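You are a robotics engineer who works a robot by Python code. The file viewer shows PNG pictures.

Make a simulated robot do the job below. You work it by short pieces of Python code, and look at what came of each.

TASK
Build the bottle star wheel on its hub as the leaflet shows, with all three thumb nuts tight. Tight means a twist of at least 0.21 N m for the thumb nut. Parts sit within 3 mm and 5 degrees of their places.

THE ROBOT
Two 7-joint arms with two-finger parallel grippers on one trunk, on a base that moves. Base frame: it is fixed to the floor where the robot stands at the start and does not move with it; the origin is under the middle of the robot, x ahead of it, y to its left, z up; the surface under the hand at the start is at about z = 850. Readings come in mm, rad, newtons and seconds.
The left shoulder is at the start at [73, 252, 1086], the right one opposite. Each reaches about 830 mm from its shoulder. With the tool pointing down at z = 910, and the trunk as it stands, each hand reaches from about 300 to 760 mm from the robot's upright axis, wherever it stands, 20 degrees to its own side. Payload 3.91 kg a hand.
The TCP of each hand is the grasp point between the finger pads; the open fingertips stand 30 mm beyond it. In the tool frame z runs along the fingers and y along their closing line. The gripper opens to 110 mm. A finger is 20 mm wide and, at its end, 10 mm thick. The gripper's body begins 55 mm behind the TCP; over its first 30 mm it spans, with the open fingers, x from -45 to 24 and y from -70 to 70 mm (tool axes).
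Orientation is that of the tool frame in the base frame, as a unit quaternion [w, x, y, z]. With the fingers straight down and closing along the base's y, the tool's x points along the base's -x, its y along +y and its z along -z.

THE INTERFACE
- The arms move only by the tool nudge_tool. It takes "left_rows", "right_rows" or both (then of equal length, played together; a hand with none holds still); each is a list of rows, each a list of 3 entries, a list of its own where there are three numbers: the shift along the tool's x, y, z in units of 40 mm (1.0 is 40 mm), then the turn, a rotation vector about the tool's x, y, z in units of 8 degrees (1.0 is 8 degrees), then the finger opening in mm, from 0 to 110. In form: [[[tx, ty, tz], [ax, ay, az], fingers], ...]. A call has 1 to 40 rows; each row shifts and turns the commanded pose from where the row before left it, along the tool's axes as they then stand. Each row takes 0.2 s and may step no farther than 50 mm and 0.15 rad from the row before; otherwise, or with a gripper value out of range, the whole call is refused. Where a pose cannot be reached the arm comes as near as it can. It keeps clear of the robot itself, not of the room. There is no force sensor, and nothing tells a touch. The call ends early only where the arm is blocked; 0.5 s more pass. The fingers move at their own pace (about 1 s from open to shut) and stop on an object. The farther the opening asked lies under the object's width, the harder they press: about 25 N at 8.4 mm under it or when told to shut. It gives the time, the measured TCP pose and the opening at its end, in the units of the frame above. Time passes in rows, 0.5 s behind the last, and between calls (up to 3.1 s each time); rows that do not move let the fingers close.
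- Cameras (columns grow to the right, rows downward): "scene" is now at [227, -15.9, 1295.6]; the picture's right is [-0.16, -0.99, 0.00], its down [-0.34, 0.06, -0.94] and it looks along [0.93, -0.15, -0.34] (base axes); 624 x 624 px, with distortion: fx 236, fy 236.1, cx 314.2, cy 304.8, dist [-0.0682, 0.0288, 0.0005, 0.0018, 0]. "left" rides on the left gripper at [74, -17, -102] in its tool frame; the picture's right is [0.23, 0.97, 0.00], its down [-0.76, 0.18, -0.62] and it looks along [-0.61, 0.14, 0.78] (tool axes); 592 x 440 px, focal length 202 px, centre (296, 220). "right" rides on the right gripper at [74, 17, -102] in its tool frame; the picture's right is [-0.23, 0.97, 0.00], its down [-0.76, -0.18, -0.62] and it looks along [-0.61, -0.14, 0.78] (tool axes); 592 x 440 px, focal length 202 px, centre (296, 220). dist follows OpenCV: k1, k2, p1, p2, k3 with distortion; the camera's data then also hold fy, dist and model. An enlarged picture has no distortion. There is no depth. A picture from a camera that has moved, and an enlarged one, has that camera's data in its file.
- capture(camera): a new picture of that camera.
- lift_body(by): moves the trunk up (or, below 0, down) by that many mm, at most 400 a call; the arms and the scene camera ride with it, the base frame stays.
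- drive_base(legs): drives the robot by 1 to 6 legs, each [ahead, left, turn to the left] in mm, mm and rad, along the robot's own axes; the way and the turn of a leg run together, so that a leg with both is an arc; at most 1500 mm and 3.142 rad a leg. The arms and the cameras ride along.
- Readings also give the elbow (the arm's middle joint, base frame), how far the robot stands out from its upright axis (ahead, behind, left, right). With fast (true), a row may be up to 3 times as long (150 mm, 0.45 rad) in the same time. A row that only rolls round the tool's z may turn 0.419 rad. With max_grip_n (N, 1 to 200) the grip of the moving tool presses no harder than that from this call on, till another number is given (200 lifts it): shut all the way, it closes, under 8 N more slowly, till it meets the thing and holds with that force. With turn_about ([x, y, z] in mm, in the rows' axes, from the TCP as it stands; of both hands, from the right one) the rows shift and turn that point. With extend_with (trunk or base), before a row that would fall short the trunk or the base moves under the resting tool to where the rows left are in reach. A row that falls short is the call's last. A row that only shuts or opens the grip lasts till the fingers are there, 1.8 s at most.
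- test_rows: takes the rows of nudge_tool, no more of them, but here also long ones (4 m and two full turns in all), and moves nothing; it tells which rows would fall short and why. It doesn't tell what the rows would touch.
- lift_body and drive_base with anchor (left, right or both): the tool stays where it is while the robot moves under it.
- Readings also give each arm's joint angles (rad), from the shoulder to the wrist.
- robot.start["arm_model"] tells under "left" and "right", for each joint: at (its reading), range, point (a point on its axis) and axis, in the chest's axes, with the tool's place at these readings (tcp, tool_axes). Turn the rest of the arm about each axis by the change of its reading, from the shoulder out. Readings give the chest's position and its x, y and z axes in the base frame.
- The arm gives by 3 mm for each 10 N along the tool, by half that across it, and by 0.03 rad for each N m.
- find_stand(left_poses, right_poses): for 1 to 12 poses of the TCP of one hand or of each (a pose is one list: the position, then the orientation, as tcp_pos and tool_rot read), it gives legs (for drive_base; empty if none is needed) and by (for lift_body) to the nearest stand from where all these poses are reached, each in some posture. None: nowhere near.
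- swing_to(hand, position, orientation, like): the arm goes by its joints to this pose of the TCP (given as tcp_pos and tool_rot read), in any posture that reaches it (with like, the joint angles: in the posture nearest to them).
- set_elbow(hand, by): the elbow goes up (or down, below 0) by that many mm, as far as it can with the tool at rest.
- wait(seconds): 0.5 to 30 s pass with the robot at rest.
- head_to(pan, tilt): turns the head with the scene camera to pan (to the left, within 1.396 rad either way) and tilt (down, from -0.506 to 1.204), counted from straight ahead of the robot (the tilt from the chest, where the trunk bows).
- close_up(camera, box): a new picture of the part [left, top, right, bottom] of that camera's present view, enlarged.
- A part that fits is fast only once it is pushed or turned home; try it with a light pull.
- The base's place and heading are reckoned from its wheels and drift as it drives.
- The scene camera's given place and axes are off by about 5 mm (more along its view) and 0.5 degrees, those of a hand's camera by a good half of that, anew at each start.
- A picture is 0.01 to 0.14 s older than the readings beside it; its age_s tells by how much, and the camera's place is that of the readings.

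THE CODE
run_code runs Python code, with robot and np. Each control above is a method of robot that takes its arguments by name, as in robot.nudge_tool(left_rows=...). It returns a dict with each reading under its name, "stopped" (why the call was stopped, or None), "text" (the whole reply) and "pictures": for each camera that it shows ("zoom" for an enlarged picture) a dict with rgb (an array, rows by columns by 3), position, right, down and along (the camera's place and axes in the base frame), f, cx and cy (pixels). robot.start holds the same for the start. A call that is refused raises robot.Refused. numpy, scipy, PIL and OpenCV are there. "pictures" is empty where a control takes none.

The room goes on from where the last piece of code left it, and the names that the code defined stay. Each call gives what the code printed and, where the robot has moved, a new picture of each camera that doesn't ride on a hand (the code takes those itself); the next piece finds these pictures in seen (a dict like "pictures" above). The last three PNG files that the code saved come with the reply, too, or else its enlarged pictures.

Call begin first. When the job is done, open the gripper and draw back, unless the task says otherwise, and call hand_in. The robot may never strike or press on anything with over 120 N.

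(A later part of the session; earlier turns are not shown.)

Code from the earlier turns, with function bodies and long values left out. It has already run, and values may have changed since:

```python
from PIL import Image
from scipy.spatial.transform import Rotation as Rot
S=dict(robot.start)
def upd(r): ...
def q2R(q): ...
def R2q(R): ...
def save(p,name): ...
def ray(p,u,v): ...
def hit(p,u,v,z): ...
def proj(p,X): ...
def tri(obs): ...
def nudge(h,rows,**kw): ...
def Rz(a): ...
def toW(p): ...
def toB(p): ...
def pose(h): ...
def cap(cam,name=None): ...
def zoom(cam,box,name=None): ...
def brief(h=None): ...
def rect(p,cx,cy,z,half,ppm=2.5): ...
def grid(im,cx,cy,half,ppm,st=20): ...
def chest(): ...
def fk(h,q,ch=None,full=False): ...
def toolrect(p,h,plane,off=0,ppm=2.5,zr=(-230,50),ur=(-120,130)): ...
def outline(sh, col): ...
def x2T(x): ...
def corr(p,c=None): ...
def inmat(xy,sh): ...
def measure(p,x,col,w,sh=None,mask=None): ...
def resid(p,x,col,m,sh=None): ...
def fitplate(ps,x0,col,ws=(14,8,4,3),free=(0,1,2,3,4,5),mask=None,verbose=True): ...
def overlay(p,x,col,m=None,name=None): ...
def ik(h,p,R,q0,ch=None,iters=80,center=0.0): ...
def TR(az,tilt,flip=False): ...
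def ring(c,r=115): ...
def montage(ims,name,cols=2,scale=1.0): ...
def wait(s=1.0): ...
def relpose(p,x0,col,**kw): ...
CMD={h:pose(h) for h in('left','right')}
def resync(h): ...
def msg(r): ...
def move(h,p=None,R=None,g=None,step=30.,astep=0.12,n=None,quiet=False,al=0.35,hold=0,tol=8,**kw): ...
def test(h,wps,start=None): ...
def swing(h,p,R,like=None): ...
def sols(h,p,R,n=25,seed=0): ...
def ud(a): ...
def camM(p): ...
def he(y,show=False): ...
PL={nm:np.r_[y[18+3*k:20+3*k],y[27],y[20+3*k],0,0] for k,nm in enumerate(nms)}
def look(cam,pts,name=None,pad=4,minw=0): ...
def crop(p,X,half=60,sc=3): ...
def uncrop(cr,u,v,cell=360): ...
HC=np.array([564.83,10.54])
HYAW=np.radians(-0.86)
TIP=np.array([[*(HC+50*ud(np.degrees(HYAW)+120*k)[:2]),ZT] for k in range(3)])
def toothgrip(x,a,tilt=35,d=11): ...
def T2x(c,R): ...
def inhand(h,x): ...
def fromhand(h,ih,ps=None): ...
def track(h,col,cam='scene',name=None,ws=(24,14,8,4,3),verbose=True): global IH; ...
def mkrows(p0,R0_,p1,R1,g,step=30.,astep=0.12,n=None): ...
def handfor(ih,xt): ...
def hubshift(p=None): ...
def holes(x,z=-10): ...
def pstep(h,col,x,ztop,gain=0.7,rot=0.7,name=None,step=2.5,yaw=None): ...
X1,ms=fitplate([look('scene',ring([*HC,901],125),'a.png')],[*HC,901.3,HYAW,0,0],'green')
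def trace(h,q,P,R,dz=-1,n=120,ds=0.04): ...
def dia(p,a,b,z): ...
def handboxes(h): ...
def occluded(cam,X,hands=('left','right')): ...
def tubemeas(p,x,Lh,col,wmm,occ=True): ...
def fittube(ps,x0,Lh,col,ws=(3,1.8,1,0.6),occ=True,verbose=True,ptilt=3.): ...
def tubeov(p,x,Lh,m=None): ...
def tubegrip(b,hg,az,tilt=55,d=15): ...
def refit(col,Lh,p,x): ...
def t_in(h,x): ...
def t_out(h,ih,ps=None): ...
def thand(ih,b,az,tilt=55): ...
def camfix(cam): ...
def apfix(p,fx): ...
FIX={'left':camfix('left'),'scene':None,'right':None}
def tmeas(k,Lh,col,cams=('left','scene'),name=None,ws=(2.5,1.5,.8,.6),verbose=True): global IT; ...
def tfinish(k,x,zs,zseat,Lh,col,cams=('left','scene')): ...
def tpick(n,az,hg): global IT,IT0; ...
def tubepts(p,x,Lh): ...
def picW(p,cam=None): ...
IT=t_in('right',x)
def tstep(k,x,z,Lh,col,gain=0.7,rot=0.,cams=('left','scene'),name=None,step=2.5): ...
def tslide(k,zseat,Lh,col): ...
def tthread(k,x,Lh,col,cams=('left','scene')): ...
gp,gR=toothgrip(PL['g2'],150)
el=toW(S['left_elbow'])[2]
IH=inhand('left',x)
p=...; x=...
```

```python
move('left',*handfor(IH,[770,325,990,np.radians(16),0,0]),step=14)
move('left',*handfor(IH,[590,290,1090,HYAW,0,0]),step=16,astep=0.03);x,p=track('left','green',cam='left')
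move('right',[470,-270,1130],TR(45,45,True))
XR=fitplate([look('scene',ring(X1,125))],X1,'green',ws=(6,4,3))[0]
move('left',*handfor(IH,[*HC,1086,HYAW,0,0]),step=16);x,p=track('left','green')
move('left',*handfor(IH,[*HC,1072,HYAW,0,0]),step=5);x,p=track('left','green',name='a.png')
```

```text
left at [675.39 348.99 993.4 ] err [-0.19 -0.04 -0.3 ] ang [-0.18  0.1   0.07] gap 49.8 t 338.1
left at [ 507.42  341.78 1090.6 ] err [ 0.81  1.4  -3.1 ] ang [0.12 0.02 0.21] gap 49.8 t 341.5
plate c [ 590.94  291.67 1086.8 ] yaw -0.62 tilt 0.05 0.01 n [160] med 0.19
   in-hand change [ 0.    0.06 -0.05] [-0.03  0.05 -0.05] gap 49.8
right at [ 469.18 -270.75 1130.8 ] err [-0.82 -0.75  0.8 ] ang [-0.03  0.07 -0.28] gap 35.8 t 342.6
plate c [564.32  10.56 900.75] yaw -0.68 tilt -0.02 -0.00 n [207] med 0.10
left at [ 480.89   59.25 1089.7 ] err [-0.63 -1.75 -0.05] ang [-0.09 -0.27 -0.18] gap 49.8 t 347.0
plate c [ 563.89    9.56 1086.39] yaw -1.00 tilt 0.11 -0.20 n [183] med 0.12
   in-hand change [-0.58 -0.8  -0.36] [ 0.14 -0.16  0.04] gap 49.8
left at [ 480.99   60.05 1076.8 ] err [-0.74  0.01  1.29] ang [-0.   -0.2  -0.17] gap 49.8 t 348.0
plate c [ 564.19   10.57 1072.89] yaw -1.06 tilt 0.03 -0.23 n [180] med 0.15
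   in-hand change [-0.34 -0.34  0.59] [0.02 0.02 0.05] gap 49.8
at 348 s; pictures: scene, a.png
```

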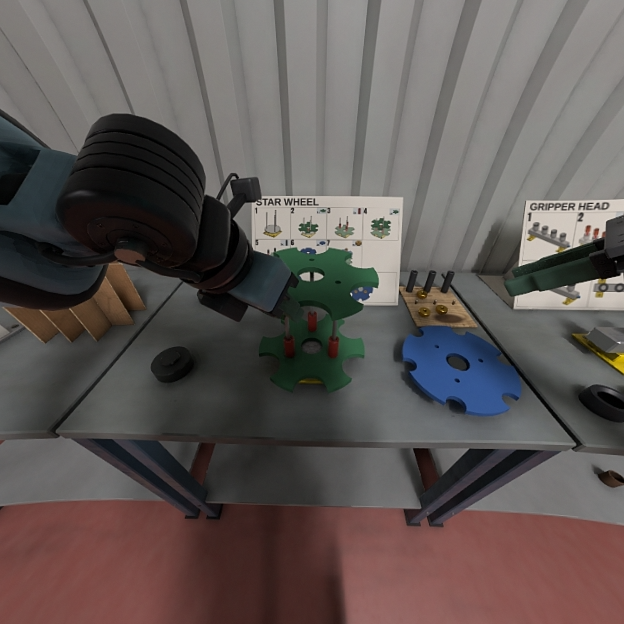

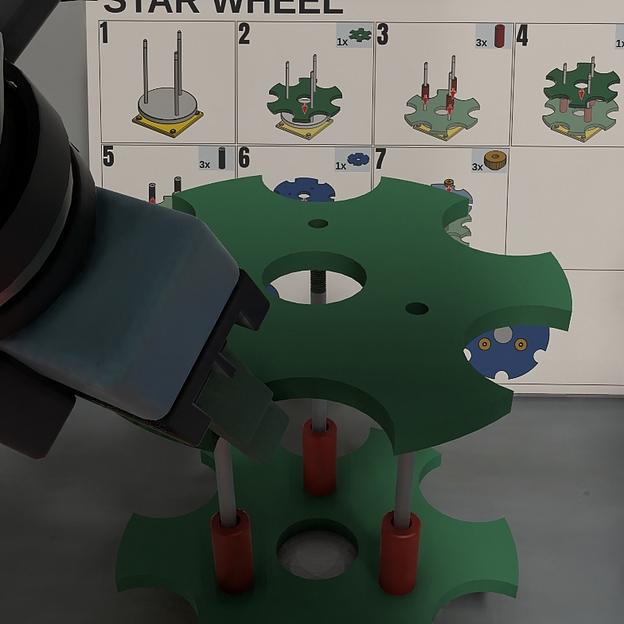

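```python
def pstep(h,col,x,ztop,gain=0.7,rot=0.7,name=None,step=2.5,yaw=None):
    yaw=HYAW if yaw is None else yaw
    c,R=x2T(x);P,Rh=CMD[h]
    rv=np.clip(Rot.from_matrix(Rz(yaw)@R.T).as_rotvec()*rot,-0.012,0.012);dR=Rot.from_rotvec(rv).as_matrix()
    d=np.r_[np.clip((HC-c[:2])*gain,-2,2),ztop-c[2]]
    move(h,c+d+dR@(P-c),dR@Rh,al=0,step=step,quiet=True)
    x,p=track(h,col,name=name,ws=(8,5,4,3),verbose=False)
    e=x[:2]-HC
    print('off',e,'top %.1f'%x[2],'yaw %.2f'%np.degrees(x[3]-yaw),'tilt',np.degrees(x[4:]),'hand err',pose(h)[0]-CMD[h][0],'gap',S[h+'_finger_gap'])
    return x
x=pstep('left','green',x,1068.5)
for i in range(6):
    x=pstep('left','green',x,1066.2)
    if np.linalg.norm(x[:2]-HC)<0.7 and x[2]<1067.5: break
else: raise RuntimeError('not centred')
for zt in (1061,1056,1048):
    x=pstep('left','green',x,zt,gain=0.3,rot=0,name='a.png')
    if np.degrees(np.abs(x[4:]).max())>1.2 or x[2]-zt>2.5: print('tilted');break
cap('left','b.png');
```

```text
off [-0.14  0.91] top 1067.9 yaw 0.16 tilt [-0.2   0.13] hand err [ 0.48  1.53 -1.09] gap 49.8
off [-0.24 -0.67] top 1065.9 yaw -0.24 tilt [0.   0.07] hand err [-0.4   0.32 -0.99] gap 49.8
off [-0.32 -0.81] top 1065.9 yaw -0.27 tilt [-0.02  0.04] hand err [-0.6   0.01 -1.14] gap 49.8
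off [-0.05  0.7 ] top 1067.4 yaw 0.22 tilt [ 0.17 -0.11] hand err [-0.17  0.37  1.18] gap 49.8
off [-0.1  -0.09] top 1066.3 yaw 0.22 tilt [ 0.18 -0.08] hand err [-1.36  0.74 -0.43] gap 49.8
off [ 0.63 -0.04] top 1061.6 yaw 0.28 tilt [ 0.2  -0.13] hand err [ 0.15  0.17 -0.86] gap 49.8
off [0.   0.08] top 1055.5 yaw 0.29 tilt [ 0.18 -0.09] hand err [-0.4  -0.69  0.83] gap 49.8
off [0.12 0.76] top 1048.1 yaw 0.24 tilt [ 0.16 -0.17] hand err [0.03 0.38 0.77] gap 49.8
at 354 s; pictures: scene, a.png, b.png
```

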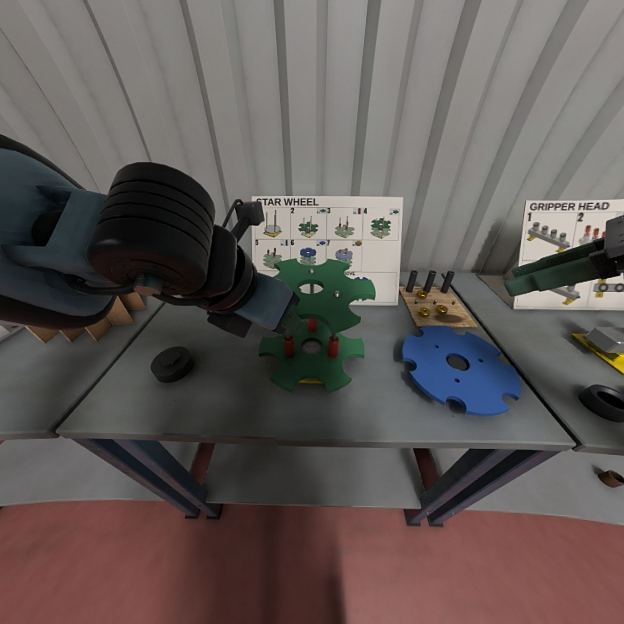

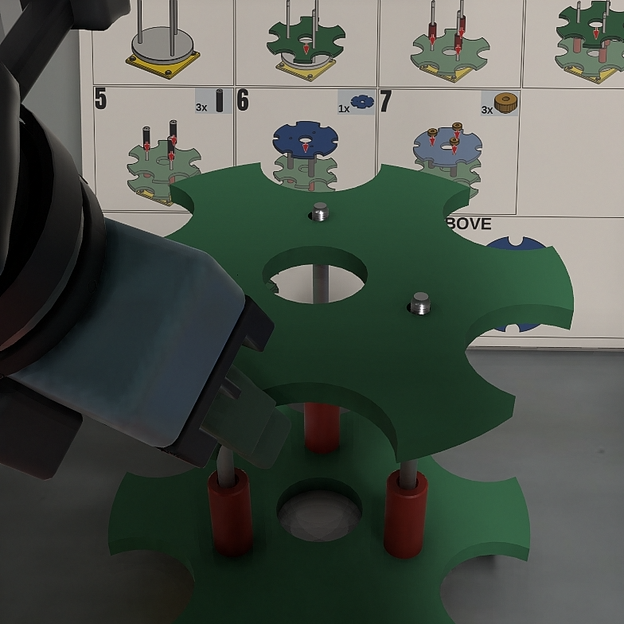

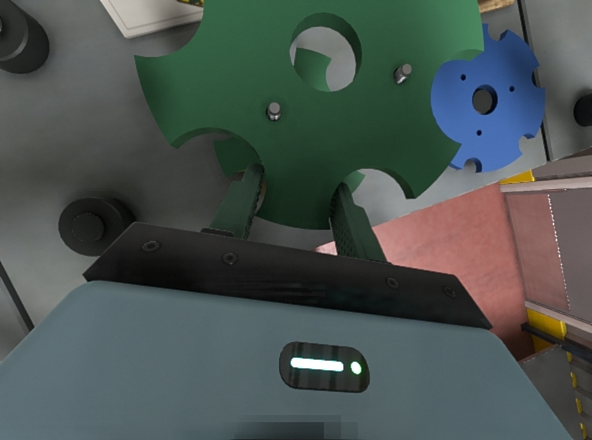

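```python
for zt in (1035,1018,1000,982,968,960,955.3):
    x=pstep('left','green',x,zt,gain=0.5,rot=0.2,name='a.png',step=4)
    if np.degrees(np.abs(x[4:]).max())>2.5 or abs(x[2]-zt)>4: raise RuntimeError('check')
move('left',g=68,al=0,hold=2)
P,R=CMD['left'];move('left',P-50*R[:,2],step=10)
move('left',CMD['left'][0]+[-10,60,60],step=25)
move('left',[480,280,1100],TR(-50,50,True),g=110)
X2,ms=fitplate([look('scene',ring([*HC,950],125),'a.png')],[*HC,956,HYAW,0,0],'green',ws=(6,4,3))
```

```text
off [-0.19  0.16] top 1034.8 yaw 0.37 tilt [-0.21  0.08] hand err [-0.73  0.47  0.42] gap 49.8
off [0.93 0.6 ] top 1017.2 yaw 0.30 tilt [-0.23  0.09] hand err [ 0.3   0.73 -0.25] gap 49.8
off [-0.45  0.06] top 999.8 yaw -0.13 tilt [ 0.1  -0.09] hand err [-0.08  1.8  -0.55] gap 49.8
off [-0.44  0.  ] top 983.3 yaw -0.11 tilt [ 0.08 -0.05] hand err [-0.08  1.63  0.4 ] gap 49.8
off [-0.53 -0.82] top 968.9 yaw -0.05 tilt [ 0.11 -0.06] hand err [0.07 0.83 0.73] gap 49.8
off [-0.38 -0.8 ] top 959.2 yaw -0.10 tilt [ 0.08 -0.06] hand err [-0.07  2.22  0.11] gap 49.8
off [-0.28 -0.75] top 955.9 yaw -0.14 tilt [ 0.04 -0.06] hand err [-1.48 -1.17  1.32] gap 49.8
left at [481.07  58.56 959.3 ] err [-1.57 -1.2   1.22] ang [ 0.09 -0.12 -0.08] gap 67.9 t 364.2
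left at [458.38  74.42 999.7 ] err [0.34 0.04 0.62] ang [ 0.09 -0.12 -0.08] gap 67.9 t 366.2
left at [ 446.47  135.14 1060.7 ] err [-1.68  0.74  1.4 ] ang [-0.03 -0.21 -0.21] gap 67.9 t 367.8
left at [ 479.66  281.24 1100.2 ] err [-0.34  1.24  0.2 ] ang [ 0.19 -0.06  0.33] gap 110.0 t 369.9
plate c [564.44   9.75 955.83] yaw -1.05 tilt -0.01 0.03 n [186] med 0.11
at 370 s; pictures: scene, a.png
```

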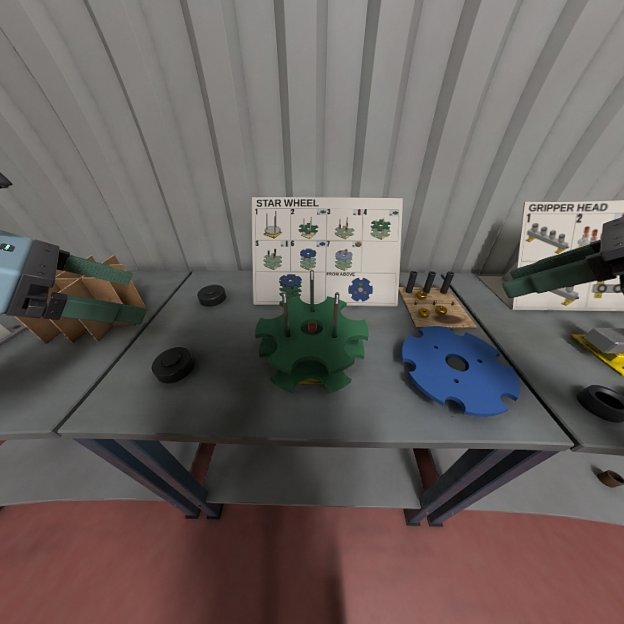

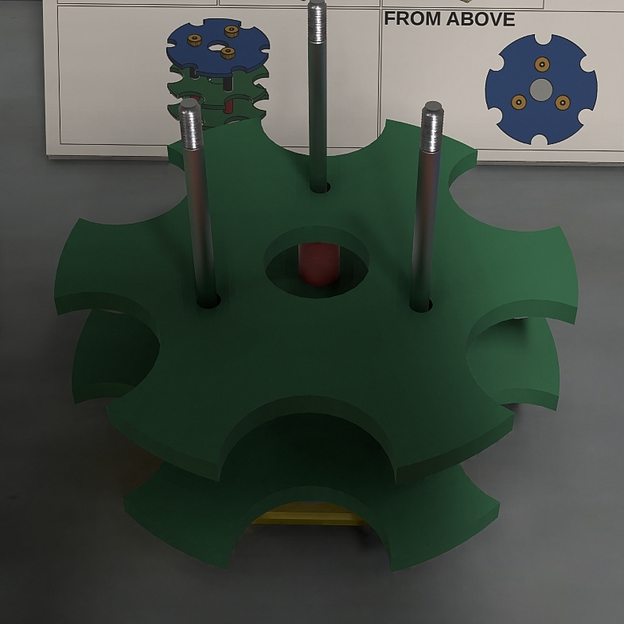

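```python
XREF=X2.copy()
OBS=(np.array([575,190,1075.]),TR(-90,76,True))
move('left',*OBS)
tpick('k1',0,40)
move('right',*thand(IT,[660,-290,1075],40))
move('right',*thand(IT,[615,-60,1085],100))
move('right',*thand(IT,[*TIP[0,:2],1065],100),step=15);brief('right')
FIX['left']=camfix('left');camfix('scene')
x=tmeas(0,70,'black',name='a.png');print(x[:3]-TIP[0],t_out('right',IT)[:3]-TIP[0])
```

```text
left at [ 574.33  191.24 1073.7 ] err [-0.67  1.24 -1.3 ] ang [-0.1  -0.11  0.25] gap 110.0 t 372.2
right at [ 789.65 -341.22  925.4 ] err [ 2.05  2.58 -2.  ] ang [ 0.23 -0.02 -0.16] gap 38.0 t 378.1
tube bottom [ 829.76 -342.72  856.38] tilt [-0.03  0.17] n [86] med 0.05 mm
right at [ 815.52 -343.71  907.5 ] err [-2.07  0.09  0.1 ] ang [ 0.16  0.07 -0.32] gap 38.0 t 380.7
right at [ 815.47 -343.84  907.3 ] err [-1.4  -0.07 -0.14] ang [-0.15  0.21  0.22] gap 19.3 t 381.8
tube bottom [ 816.54 -344.11  954.27] tilt [-0.07 -0.03] n [57] med 0.04 mm
(array([-31.8 ,  -0.06,  38.22]), array([ 0.82,  0.  , -0.58])) (array([-32.77,  -0.  ,  37.94]), array([ 0.82,  0.  , -0.57]))
right at [ 647.44 -296.09 1121.8 ] err [-2.75  2.2  -1.23] ang [-0.34 -0.26 -0.13] gap 19.3 t 387.3
right at [ 617.19  -72.39 1130.  ] err [-0.09  0.25 -3.03] ang [-0.02 -0.07  0.18] gap 19.3 t 390.0
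right at [ 615.33   -4.32 1112.7 ] err [-1.78 -1.46 -0.33] ang [-0.02 -0.07  0.18] gap 19.3 t 391.7
right [ 615.33   -4.32 1112.7 ] z [-0.14  0.8  -0.58] x [-0.1   0.57  0.82] gap 19.3 j [ 2.14  0.27 -1.12  0.97 -1.    1.44 -0.96] elb [ 399.22 -312.87 1109.8 ]
left fix at tips [-1.02 -0.94  0.9 ] n 194
scene fix at tips [ 0.04  0.02 -0.05] n 185
tube bottom [ 612.88    9.21 1065.05] tilt [-0.16  0.11] n [62, 68] med 0.10 mm
[-1.94 -0.58 10.95] [-1.76 -1.49 10.56]
at 392 s; pictures: scene, b.png, a.png
```

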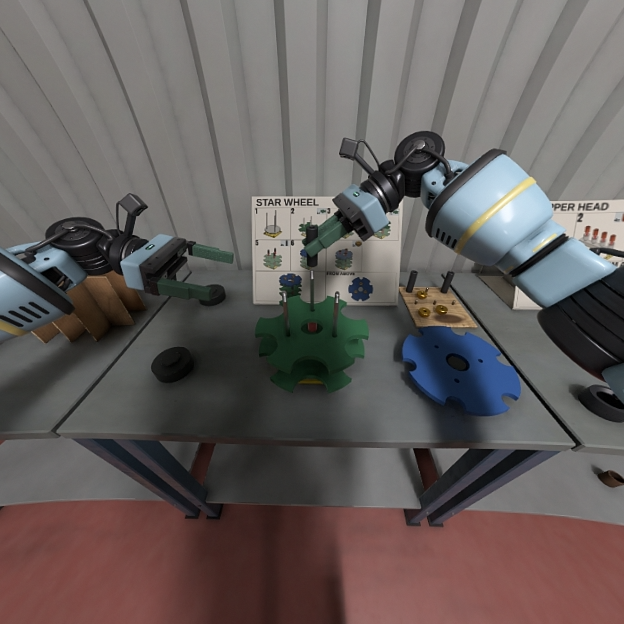

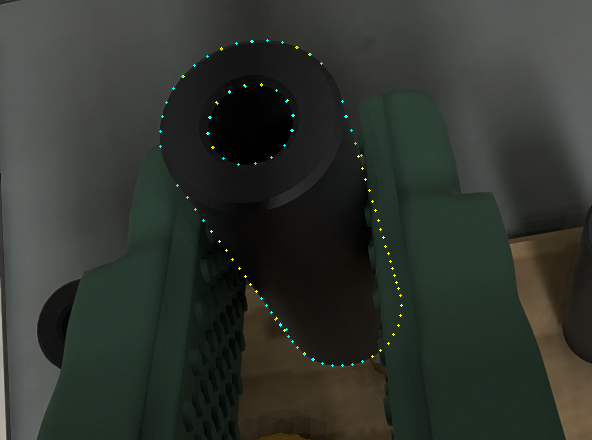

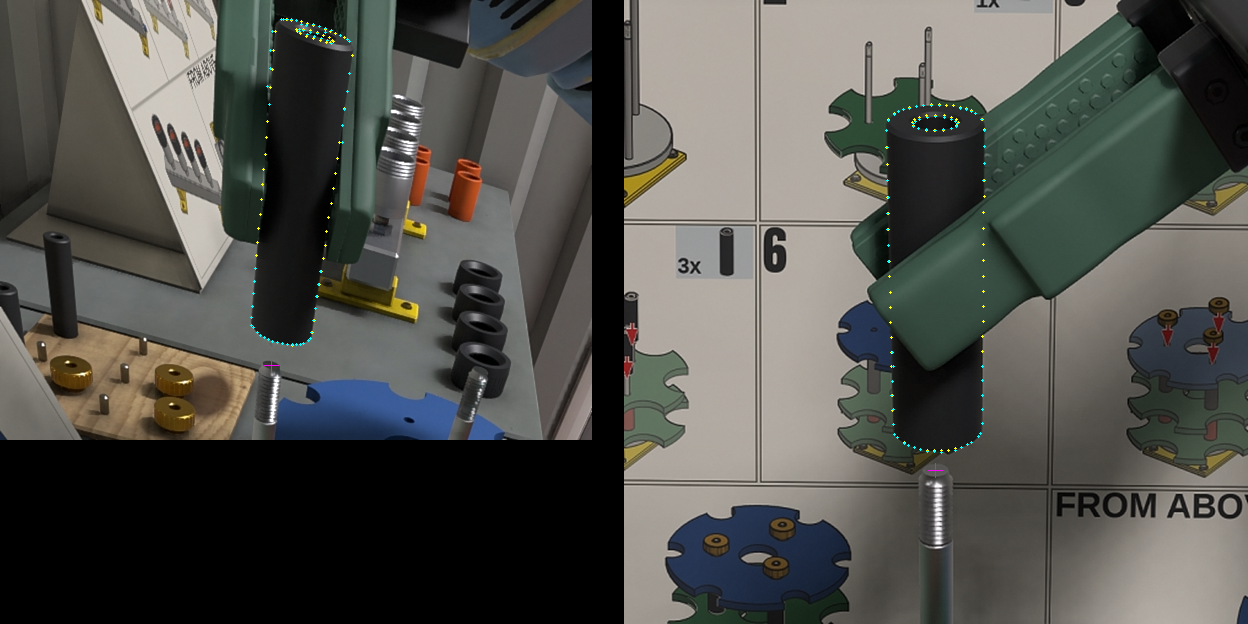

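```python
x=tthread(0,x,70,'black');tslide(0,955.9,70,'black')
```

```text
off [ 1.23 -0.13] z 1060.2 tilt [-0.12  0.15] slip [ 0.42 -0.97  0.43] hand err [ 1.54 -0.42  0.73]
off [1.1 0.4] z 1057.7 tilt [-0.16  0.14] slip [ 0.82 -1.19  0.14] hand err [2.48 0.06 1.28]
off [-0.94  0.31] z 1056.4 tilt [-0.18  0.15] slip [ 0.61 -0.98 -0.31] hand err [0.94 0.68 0.93]
off [-0.81  0.25] z 1056.5 tilt [-0.15  0.16] slip [ 0.59 -0.97 -0.43] hand err [0.38 0.93 0.67]
off [-0.65  0.43] z 1050.7 tilt [-0.12  0.04] slip [ 1.54 -0.95  0.6 ] hand err [ 0.49 -0.28  0.66]
off [-0.15 -0.2 ] z 1041.7 tilt [-0.12  0.06] slip [ 1.06 -0.7   1.17] hand err [ 0.72 -1.1   0.05]
z 1025.0 hand err [ 0.01 -0.94  1.16]
z 1000.0 hand err [-1.09  0.49 -0.04]
z 975.0 hand err [ 0.89 -0.79 -0.04]
z 960.9 hand err [ 0.07  0.63 -0.44]
z 955.4 hand err [-1.09  0.23  0.06]
tube bottom [614.55   9.39 955.91] tilt [ 0.09 -0.08] n [57, 59] med 0.08 mm
right at [ 627.42  -56.18 1109.9 ] err [ 0.73  0.61 -0.1 ] ang [-0.04  0.06 -0.  ] gap 35.8 t 406.9
at 407 s; pictures: scene, b.png, a.png
```

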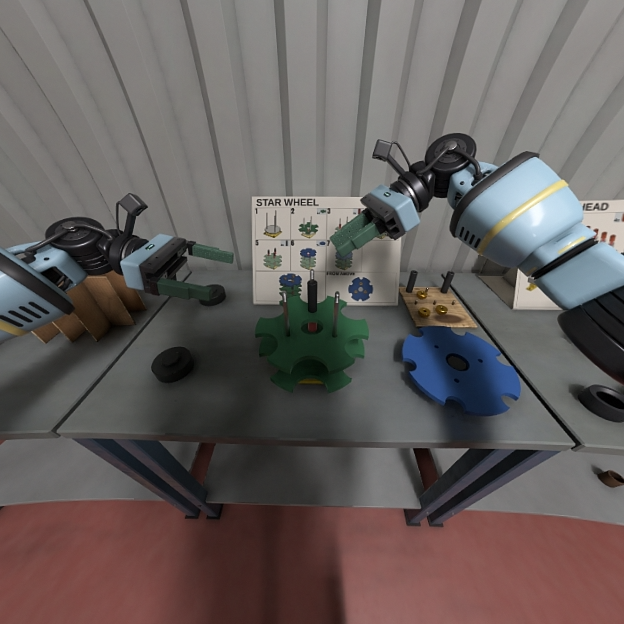

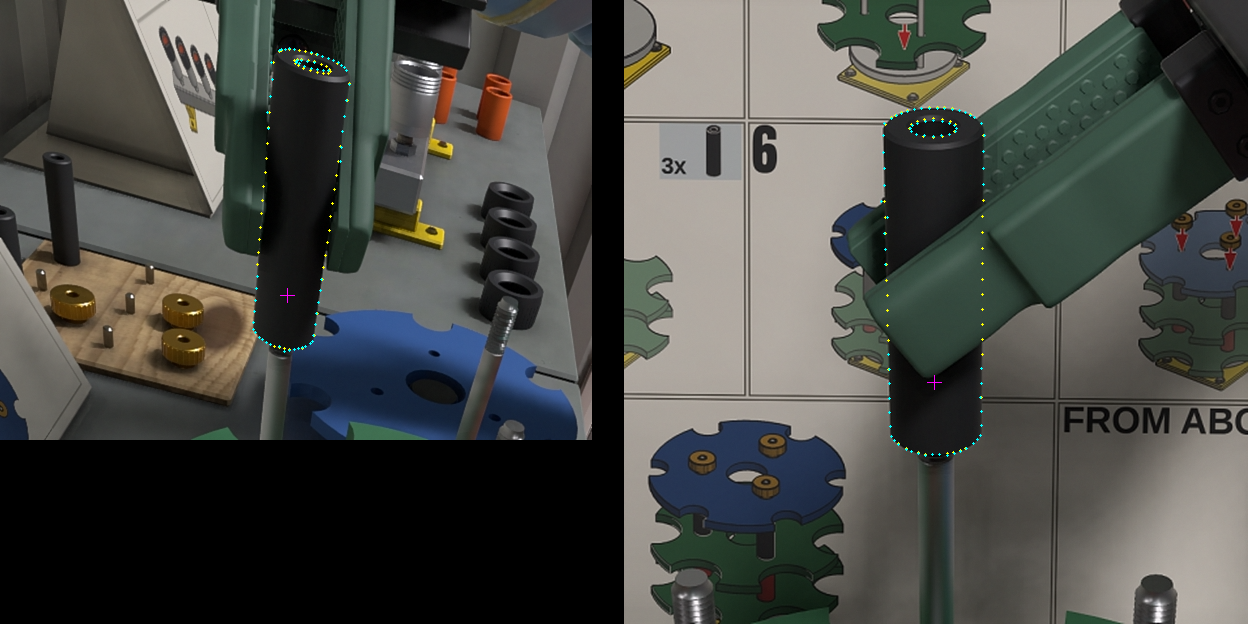

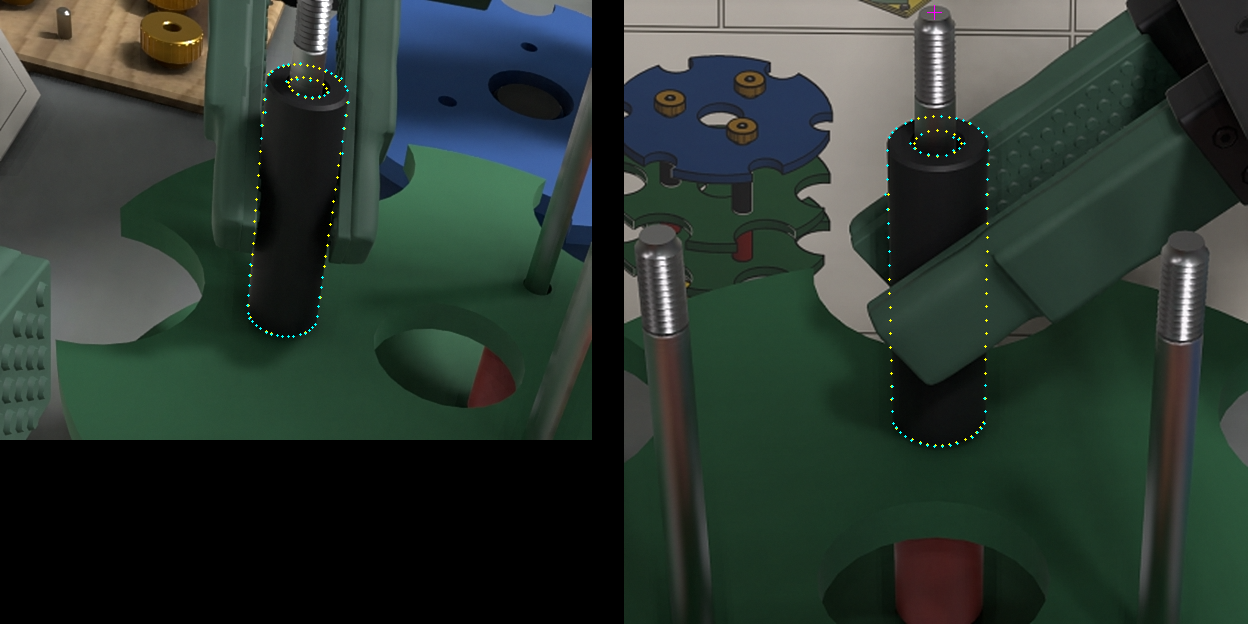

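```python
tpick('k0',18,40)
move('right',*thand(IT,[650,-290,1085],25))
move('right',*thand(IT,[535,-10,1085],18))
move('right',*thand(IT,[*TIP[1,:2],1065],18),step=15);brief('right')
FIX['left']=camfix('left')
for cs in(('left',),('right',),('left','right')):
    x=tmeas(1,70,'black',cams=cs,name='a.png');print(x[:3]-TIP[1])
```

```text
right at [ 790.17 -301.09  928.6 ] err [-0.3  0.8  1.2] ang [-0.33 -0.21 -0.23] gap 37.7 t 413.5
tube bottom [ 830.3  -288.68  859.37] tilt [-0.04  0.05] n [88] med 0.05 mm
right at [ 819.3  -293.22  907.1 ] err [ 0.29 -0.6  -0.3 ] ang [-0.04  0.18 -0.02] gap 37.7 t 415.9
right at [ 819.14 -293.61  907.2 ] err [ 0.03 -0.78 -0.1 ] ang [0.07 0.15 0.04] gap 17.9 t 417.1
tube bottom [ 816.46 -293.41  954.46] tilt [-0.05 -0.08] n [56] med 0.01 mm
(array([-32.72,   0.07,  38.18]), array([ 0.82, -0.  , -0.58])) (array([-32.77,  -0.  ,  37.94]), array([ 0.82,  0.  , -0.57]))
right at [ 637.47 -296.37 1133.  ] err [-1.42 -1.08 -0.75] ang [-0.09 -0.23  0.21] gap 17.8 t 423.0
right at [ 523.44  -15.08 1135.1 ] err [ 0.12 -1.19  1.35] ang [0.04 0.12 0.24] gap 17.8 t 426.0
right at [ 528.12   50.31 1115.3 ] err [-0.69 -0.    1.55] ang [ 0.06  0.24 -0.12] gap 17.8 t 428.1
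right [ 528.12   50.31 1115.3 ] z [ 0.77  0.25 -0.58] x [0.55 0.17 0.81] gap 17.8 j [ 2.38  0.25 -1.42  1.9  -2.18  1.48  1.37] elb [ 388.89 -305.82 1179.3 ]
left fix at tips [-1.26 -1.24  1.27] n 180
tube bottom [ 540.52   53.95 1066.26] tilt [ 2.71 -0.26] n [71] med 0.08 mm
[ 0.03 -0.27 12.16]
tube bottom [ 539.56   54.65 1066.4 ] tilt [0.24 0.32] n [49] med 0.03 mm
[-0.92  0.43 12.3 ]
tube bottom [ 539.58   54.64 1066.54] tilt [0.28 0.26] n [45, 49] med 0.14 mm
[-0.91  0.43 12.44]
at 428 s; pictures: scene, b.png, a.png
```

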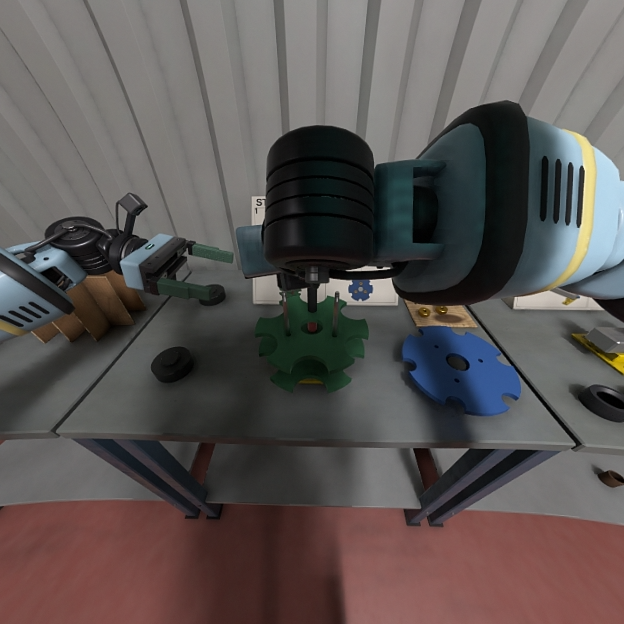

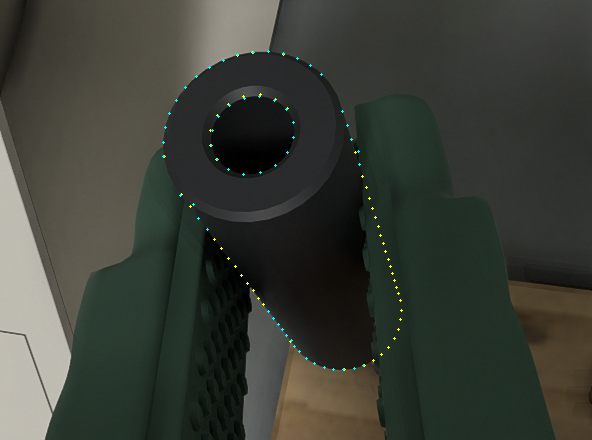

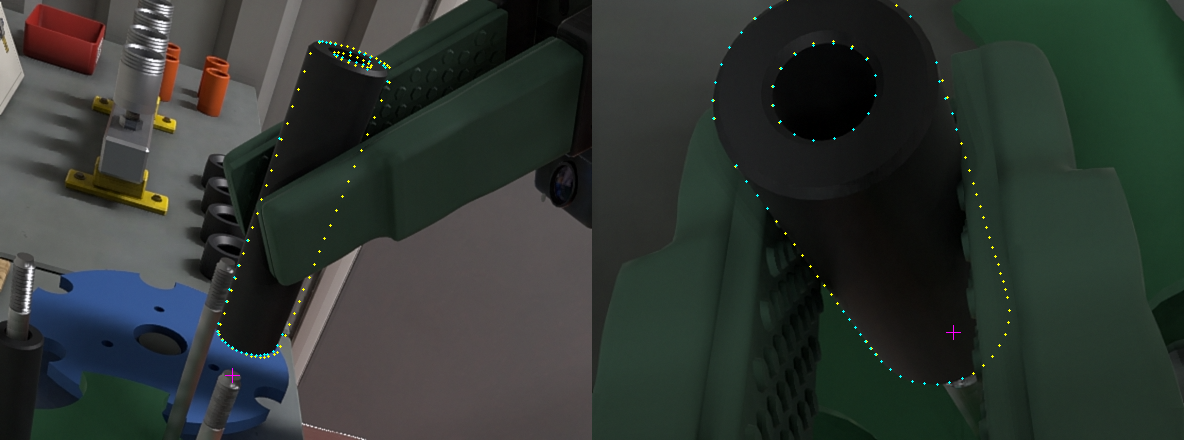

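```python
tmeas0=tmeas
def tmeas(k,Lh,col,cams=('left','scene'),name=None,ws=(2.5,1.5,.8,.6),verbose=True):
    if cams!=('mix',): return tmeas0(k,Lh,col,cams,name,ws,verbose)
    x0=t_out('right',IT);p=apfix(look('left',[x0[:3]-[0,0,20],x0[:3]+[0,0,Lh]],pad=14),FIX['left'])
    x,ms=fittube([p],x0,Lh,col,ws=ws,verbose=False,ptilt=300.)
    xo=tmeas0(k,Lh,col,('right',),None,(1.2,.8,.6),False)
    print('   left',x[:3]-TIP[k],'own',xo[:3]-TIP[k])
    if name: Image.fromarray(tubeov(p,x,Lh,ms[0])).save(name)
    return np.r_[0.7*x[0]+0.3*xo[0],0.4*x[1]+0.6*xo[1],(x[2]+xo[2])/2,xo[3:]]
x=tmeas(1,70,'black',('mix',))
x=tthread(1,x,70,'black',('mix',));tslide(1,955.9,70,'black')
```

```text
left [-0.22 -1.23 12.05] own [-0.92  0.44 12.28]
   left [-0.04 -0.75  5.4 ] own [ 0.49 -0.05  4.2 ]
off [ 0.12 -0.33] z 1058.9 tilt [0.11 0.31] slip [ 0.15 -0.16 -0.63] hand err [ 0.67 -0.44 -0.33]
   left [ 0.11 -0.54  3.4 ] own [-0.6  -0.15  3.54]
off [-0.11 -0.3 ] z 1057.6 tilt [0.12 0.26] slip [ 0.23 -0.05  0.56] hand err [-0.47 -0.85  1.17]
   left [ 0.07 -0.54 -2.85] own [-0.62 -1.05 -3.8 ]
off [-0.14 -0.84] z 1050.8 tilt [0.17 0.23] slip [ 0.79 -0.19  0.47] hand err [-0.69 -1.77  0.94]
   left [  0.96  -0.35 -11.88] own [  0.13  -1.37 -11.44]
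off [ 0.71 -0.96] z 1042.4 tilt [0.2  0.31] slip [ 0.2  -0.45  0.91] hand err [ 0.19 -2.36  1.11]
z 1025.0 hand err [ 1.07 -0.58 -0.27]
z 1000.0 hand err [ 0.01  0.9  -0.57]
z 975.0 hand err [-0.92  0.16 -0.57]
z 960.9 hand err [-0.99 -0.42 -0.27]
z 955.4 hand err [-0.06  0.3   0.63]
tube bottom [540.31  53.11 956.11] tilt [-1.23  0.  ] n [56, 34] med 0.22 mm
right at [ 476.84   33.48 1110.2 ] err [-1.64  0.41  0.2 ] ang [ 0.02 -0.08 -0.08] gap 35.8 t 442.6
at 443 s; pictures: scene, b.png, a.png
```

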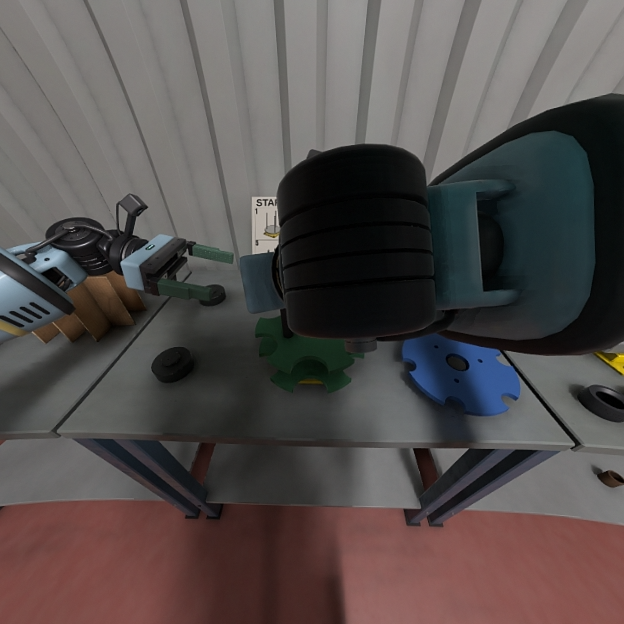

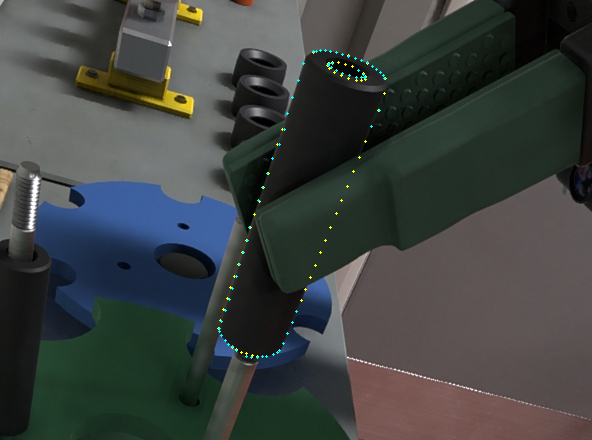

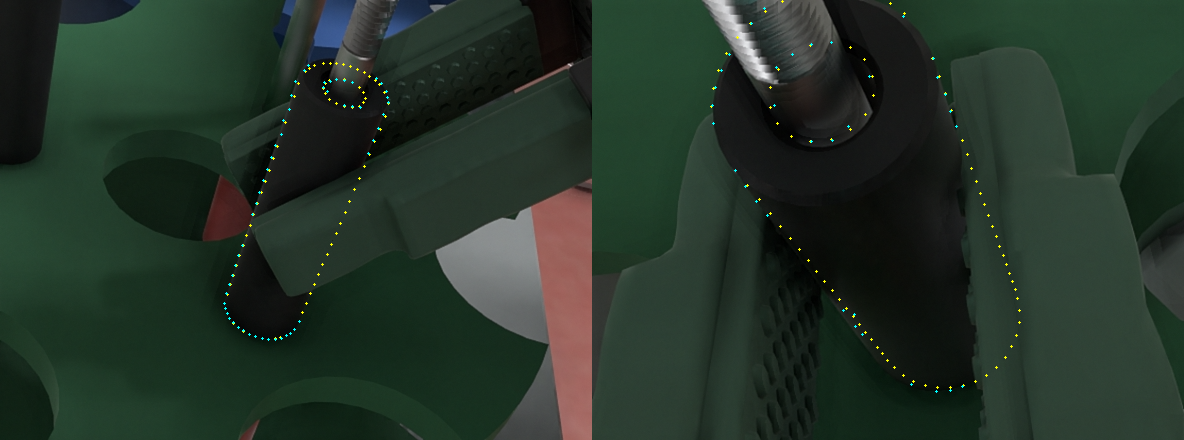

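```python
move('right',[520,-130,1120],TR(25,55,True))
tpick('k2',0,40)
move('right',*thand(IT,[640,-300,1085],30))
move('right',*thand(IT,[535,-90,1085],50))
move('right',*thand(IT,[*TIP[2,:2],1065],50),step=15);brief('right')
FIX['left']=camfix('left')
x=tmeas(2,70,'black',name='a.png');print(x[:3]-TIP[2],t_out('right',IT)[:3]-TIP[2])
```

```text
right at [ 521.06 -133.3  1119.1 ] err [ 1.06 -3.3  -0.9 ] ang [0.08 0.12 0.  ] gap 35.8 t 444.5
right at [ 786.89 -398.    929.6 ] err [0.12 0.77 2.2 ] ang [ 0.12  0.22 -0.06] gap 38.2 t 450.6
tube bottom [ 828.97 -398.36  858.91] tilt [-0.04  0.02] n [86] med 0.03 mm
right at [ 816.87 -398.66  905.5 ] err [ 0.1   0.11 -1.9 ] ang [-0.11 -0.19  0.04] gap 38.2 t 453.1
right at [ 816.87 -398.66  905.7 ] err [ 0.07  0.07 -1.04] ang [-0.07 -0.12  0.03] gap 18.7 t 454.3
tube bottom [ 814.36 -398.19  953.31] tilt [-0.16  0.06] n [56] med 0.02 mm
(array([-32.56,  -0.46,  37.72]), array([ 0.82,  0.  , -0.57])) (array([-32.77,  -0.  ,  37.94]), array([ 0.82,  0.  , -0.57]))
right at [ 628.63 -306.58 1134.3 ] err [-0.89 -0.02  1.03] ang [-0.07 -0.01  0.08] gap 18.7 t 460.2
right at [ 526.98  -97.74 1133.1 ] err [-0.43  2.01 -0.17] ang [-0.14 -0.07 -0.2 ] gap 18.7 t 462.4
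right at [ 530.39  -41.23 1112.9 ] err [-1.19  0.9  -0.37] ang [-0.14 -0.07 -0.2 ] gap 18.7 t 464.9
right [ 530.39  -41.23 1112.9 ] z [ 0.53  0.63 -0.57] x [0.37 0.44 0.82] gap 18.7 j [ 2.23  0.7  -1.3   2.02 -1.81  1.    0.58] elb [ 341.23 -443.78 1130.9 ]
left fix at tips [ 0.15 -0.81  0.12] n 168
tube bottom [ 538.91  -30.36 1064.74] tilt [-0.18 -0.11] n [60, 66] med 0.06 mm
[-0.27  2.02 10.64] [-1.1   0.76 10.51]
at 465 s; pictures: scene, b.png, a.png
```

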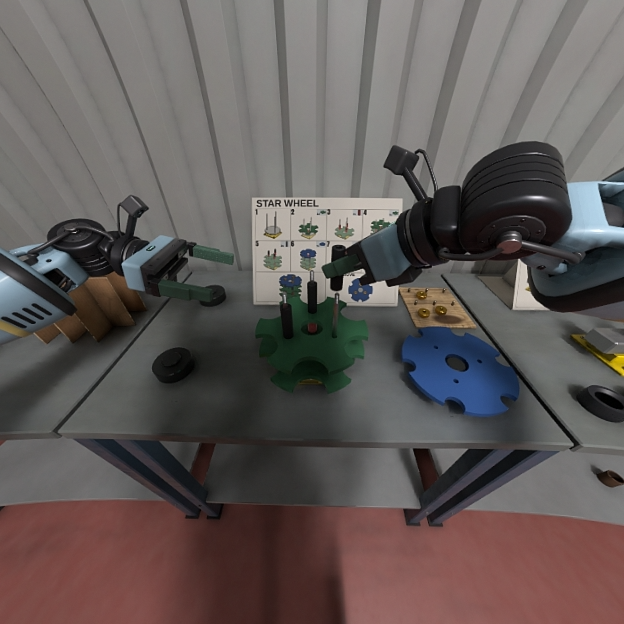

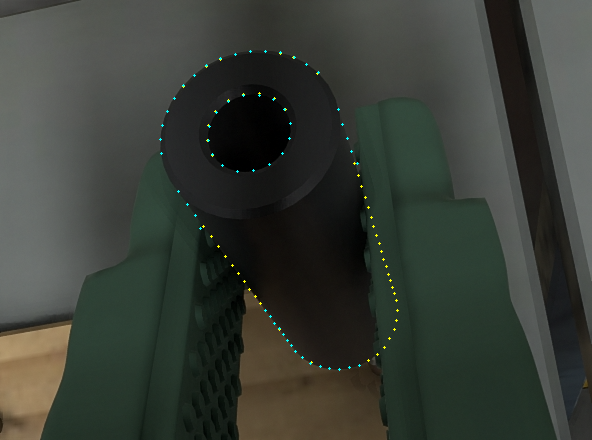

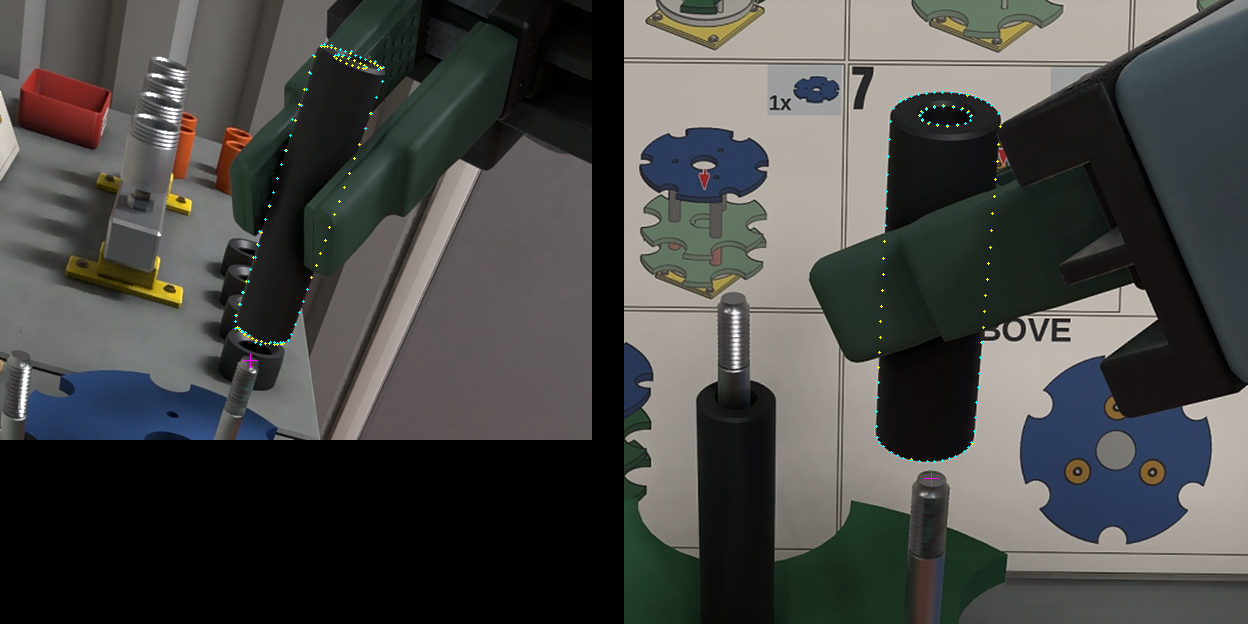

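```python
x=tthread(2,x,70,'black');tslide(2,955.9,70,'black')
move('right',[470,-260,1120],TR(45,45,True))
look('scene',np.r_[ring([*HC,930],110),TIP],'c.png');
```

```text
off [0.55 0.37] z 1060.1 tilt [-0.18 -0.26] slip [ 0.74 -0.25  0.29] hand err [ 0.44  0.97 -0.01]
off [-0.65 -1.04] z 1056.9 tilt [-0.2  -0.13] slip [1.11 0.71 0.83] hand err [-1.58  0.    0.24]
off [-0.66 -0.96] z 1055.9 tilt [-0.2  -0.11] slip [ 0.41 -0.38 -0.58] hand err [-0.21 -0.18 -0.81]
off [ 0.45 -1.08] z 1056.6 tilt [-0.18 -0.1 ] slip [ 1.   -0.25  1.13] hand err [-0.72 -2.28 -0.45]
off [-0.58  0.14] z 1057.7 tilt [-0.17 -0.04] slip [0.56 0.3  0.73] hand err [-1.48 -0.99  0.64]
off [0.15 0.11] z 1050.3 tilt [-0.21 -0.28] slip [ 0.69 -0.79  0.96] hand err [-0.26 -1.9   0.49]
off [0.07 0.73] z 1044.4 tilt [-0.35 -0.47] slip [-0.16 -0.13  0.08] hand err [-0.12  0.23  2.12]
z 1025.0 hand err [-1.47 -0.67  0.62]
z 1000.0 hand err [-0.28 -0.04 -0.88]
z 975.0 hand err [1.24 0.24 1.52]
z 960.9 hand err [-0.08 -0.74 -0.18]
z 955.4 hand err [ 0.2  -0.77 -0.48]
tube bottom [539.24 -31.69 956.36] tilt [ 0.16 -0.16] n [52, 48] med 0.13 mm
right at [ 495.47  -80.27 1108.1 ] err [-1.59  2.32 -1.9 ] ang [-0.08  0.03 -0.11] gap 35.9 t 481.5
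right at [ 470.69 -262.2  1119.8 ] err [ 0.69 -2.2  -0.2 ] ang [0.21 0.05 0.17] gap 35.9 t 483.7
at 484 s; pictures: scene, b.png, a.png, c.png
```

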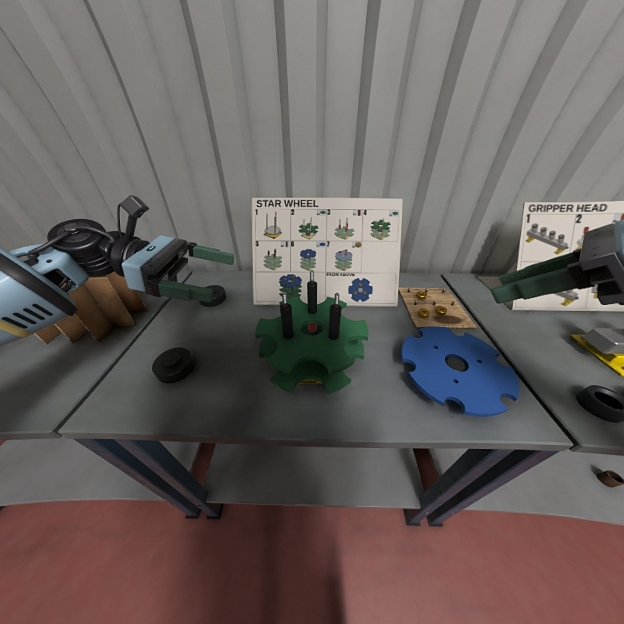

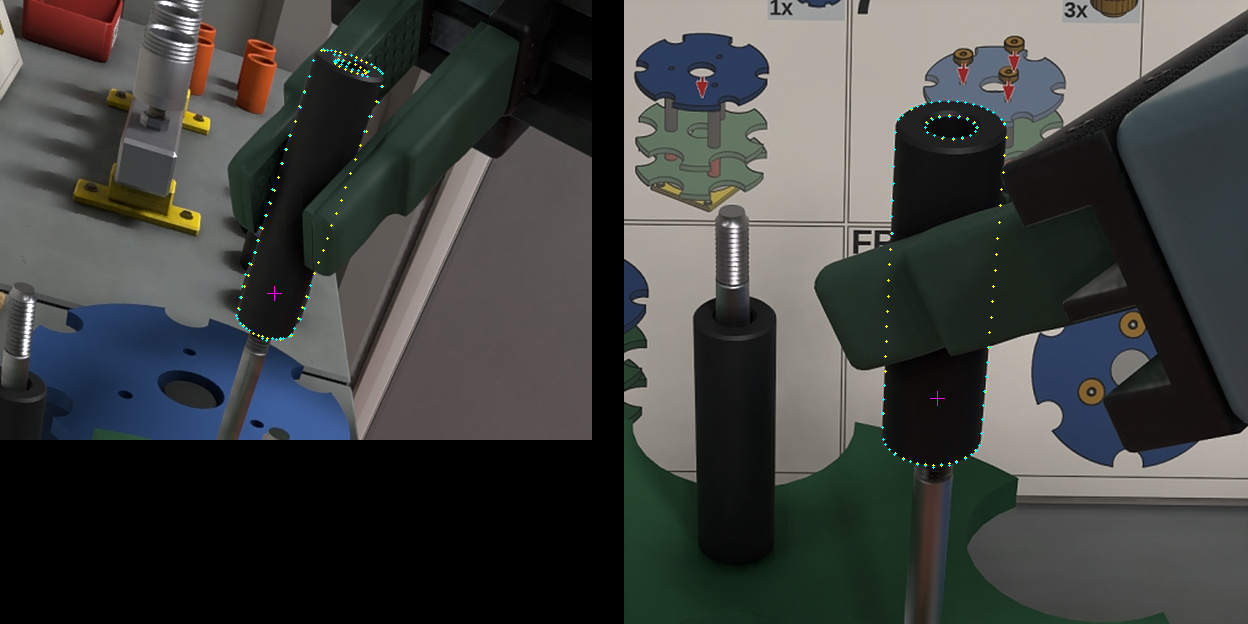

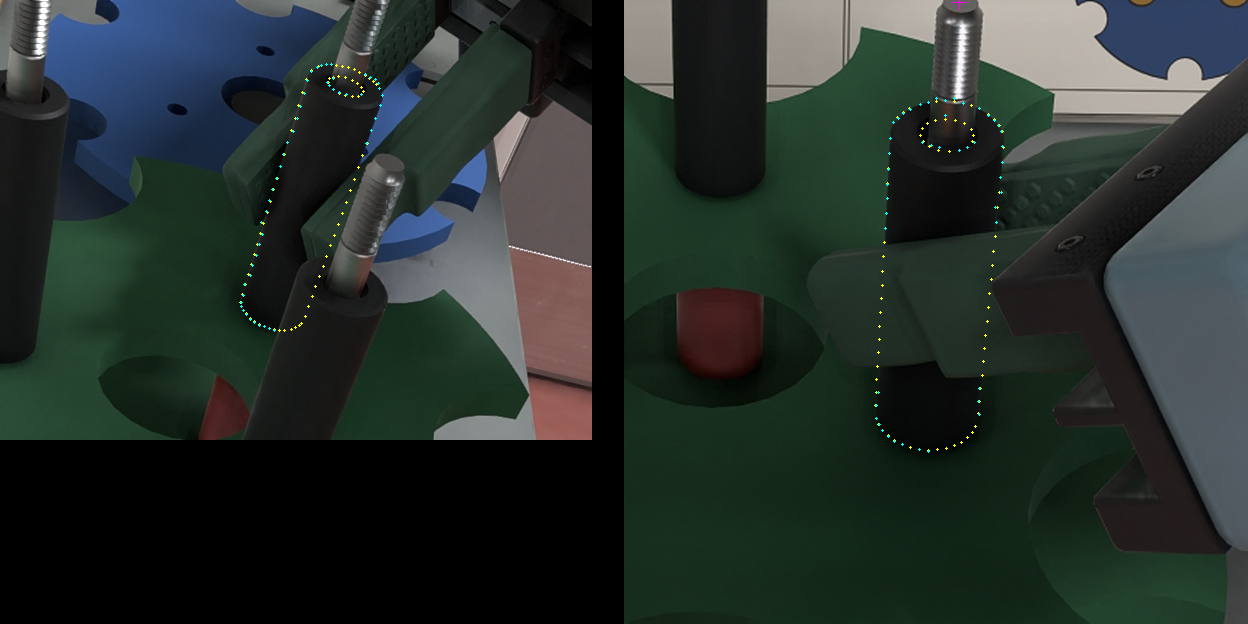

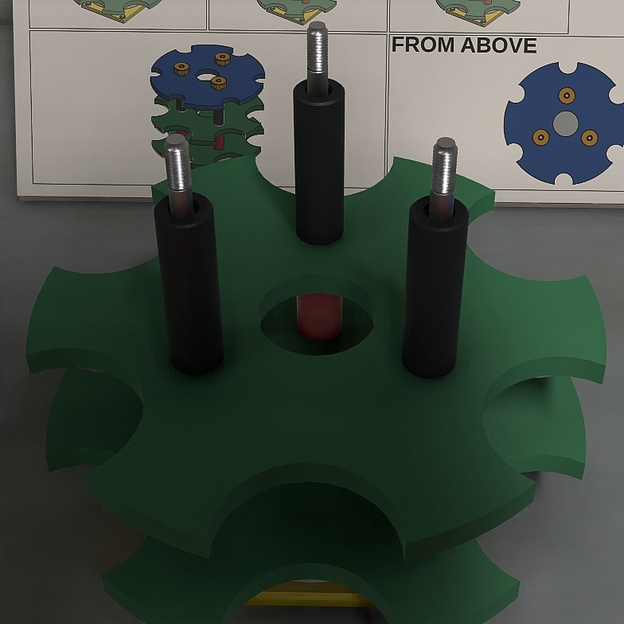

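```python
move('left',[540,260,1110],TR(-80,65,True))
xbl,ms=fitplate([look('scene',ring(PL['b'],125))],PL['b'],'blue',ws=(8,4,3))
def toothgrip(x,a,tilt=35,d=11,r=91.):
    a=a+np.degrees(x[3]);R=TR(a-180,tilt,True)
    c=x[:3]+r*ud(a)-[0,0,5]
    return c-d*R[:,2],R
gp,gR=toothgrip(PL['b'],210,r=95.4)
ihb=(gR.T@(PL['b'][:3]-gp),gR.T@Rz(PL['b'][3]))
test('right',[(gp-60*gR[:,2]+[0,0,60],gR),(gp,gR),handfor(ihb,[535,-280,1090,HYAW,0,0]),handfor(ihb,[*HC,1090,HYAW,0,0]),handfor(ihb,[*HC,1036,HYAW,0,0])])
move('right',gp-60*gR[:,2]+[0,0,60],gR,g=96)
move('right',gp-45*gR[:,2],gR,step=20);brief('right')
x,ms=fitplate([look('right',ring(PL['b']))],PL['b'],'blue');cap('right','a.png');
```

```text
left at [ 538.83  261.15 1111.3 ] err [-1.17  1.15  1.3 ] ang [-0.03  0.1   0.06] gap 110.0 t 484.7
plate c [ 530.85 -289.56  888.44] yaw 33.14 tilt -0.02 -0.00 n [260] med 0.11
11 every row is in reach
right at [ 470.44 -409.55  999.6 ] err [ 1.01  1.37 -2.03] ang [ 0.34 -0.    0.04] gap 95.6 t 486.8
right at [ 473.22 -403.51  928.8 ] err [-0.1  -0.27 -0.54] ang [-0.19  0.15  0.19] gap 95.6 t 488.4
right [ 473.22 -403.51  928.8 ] z [ 0.26  0.51 -0.82] x [0.37 0.73 0.57] gap 95.6 j [ 1.78  1.49 -1.24  1.85 -1.16  1.15 -0.84] elb [ 127.67 -580.48 1082.  ]
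plate c [ 529.26 -290.23  889.03] yaw 33.23 tilt -0.05 0.10 n [171] med 0.16
at 488 s; pictures: scene, a.png
```

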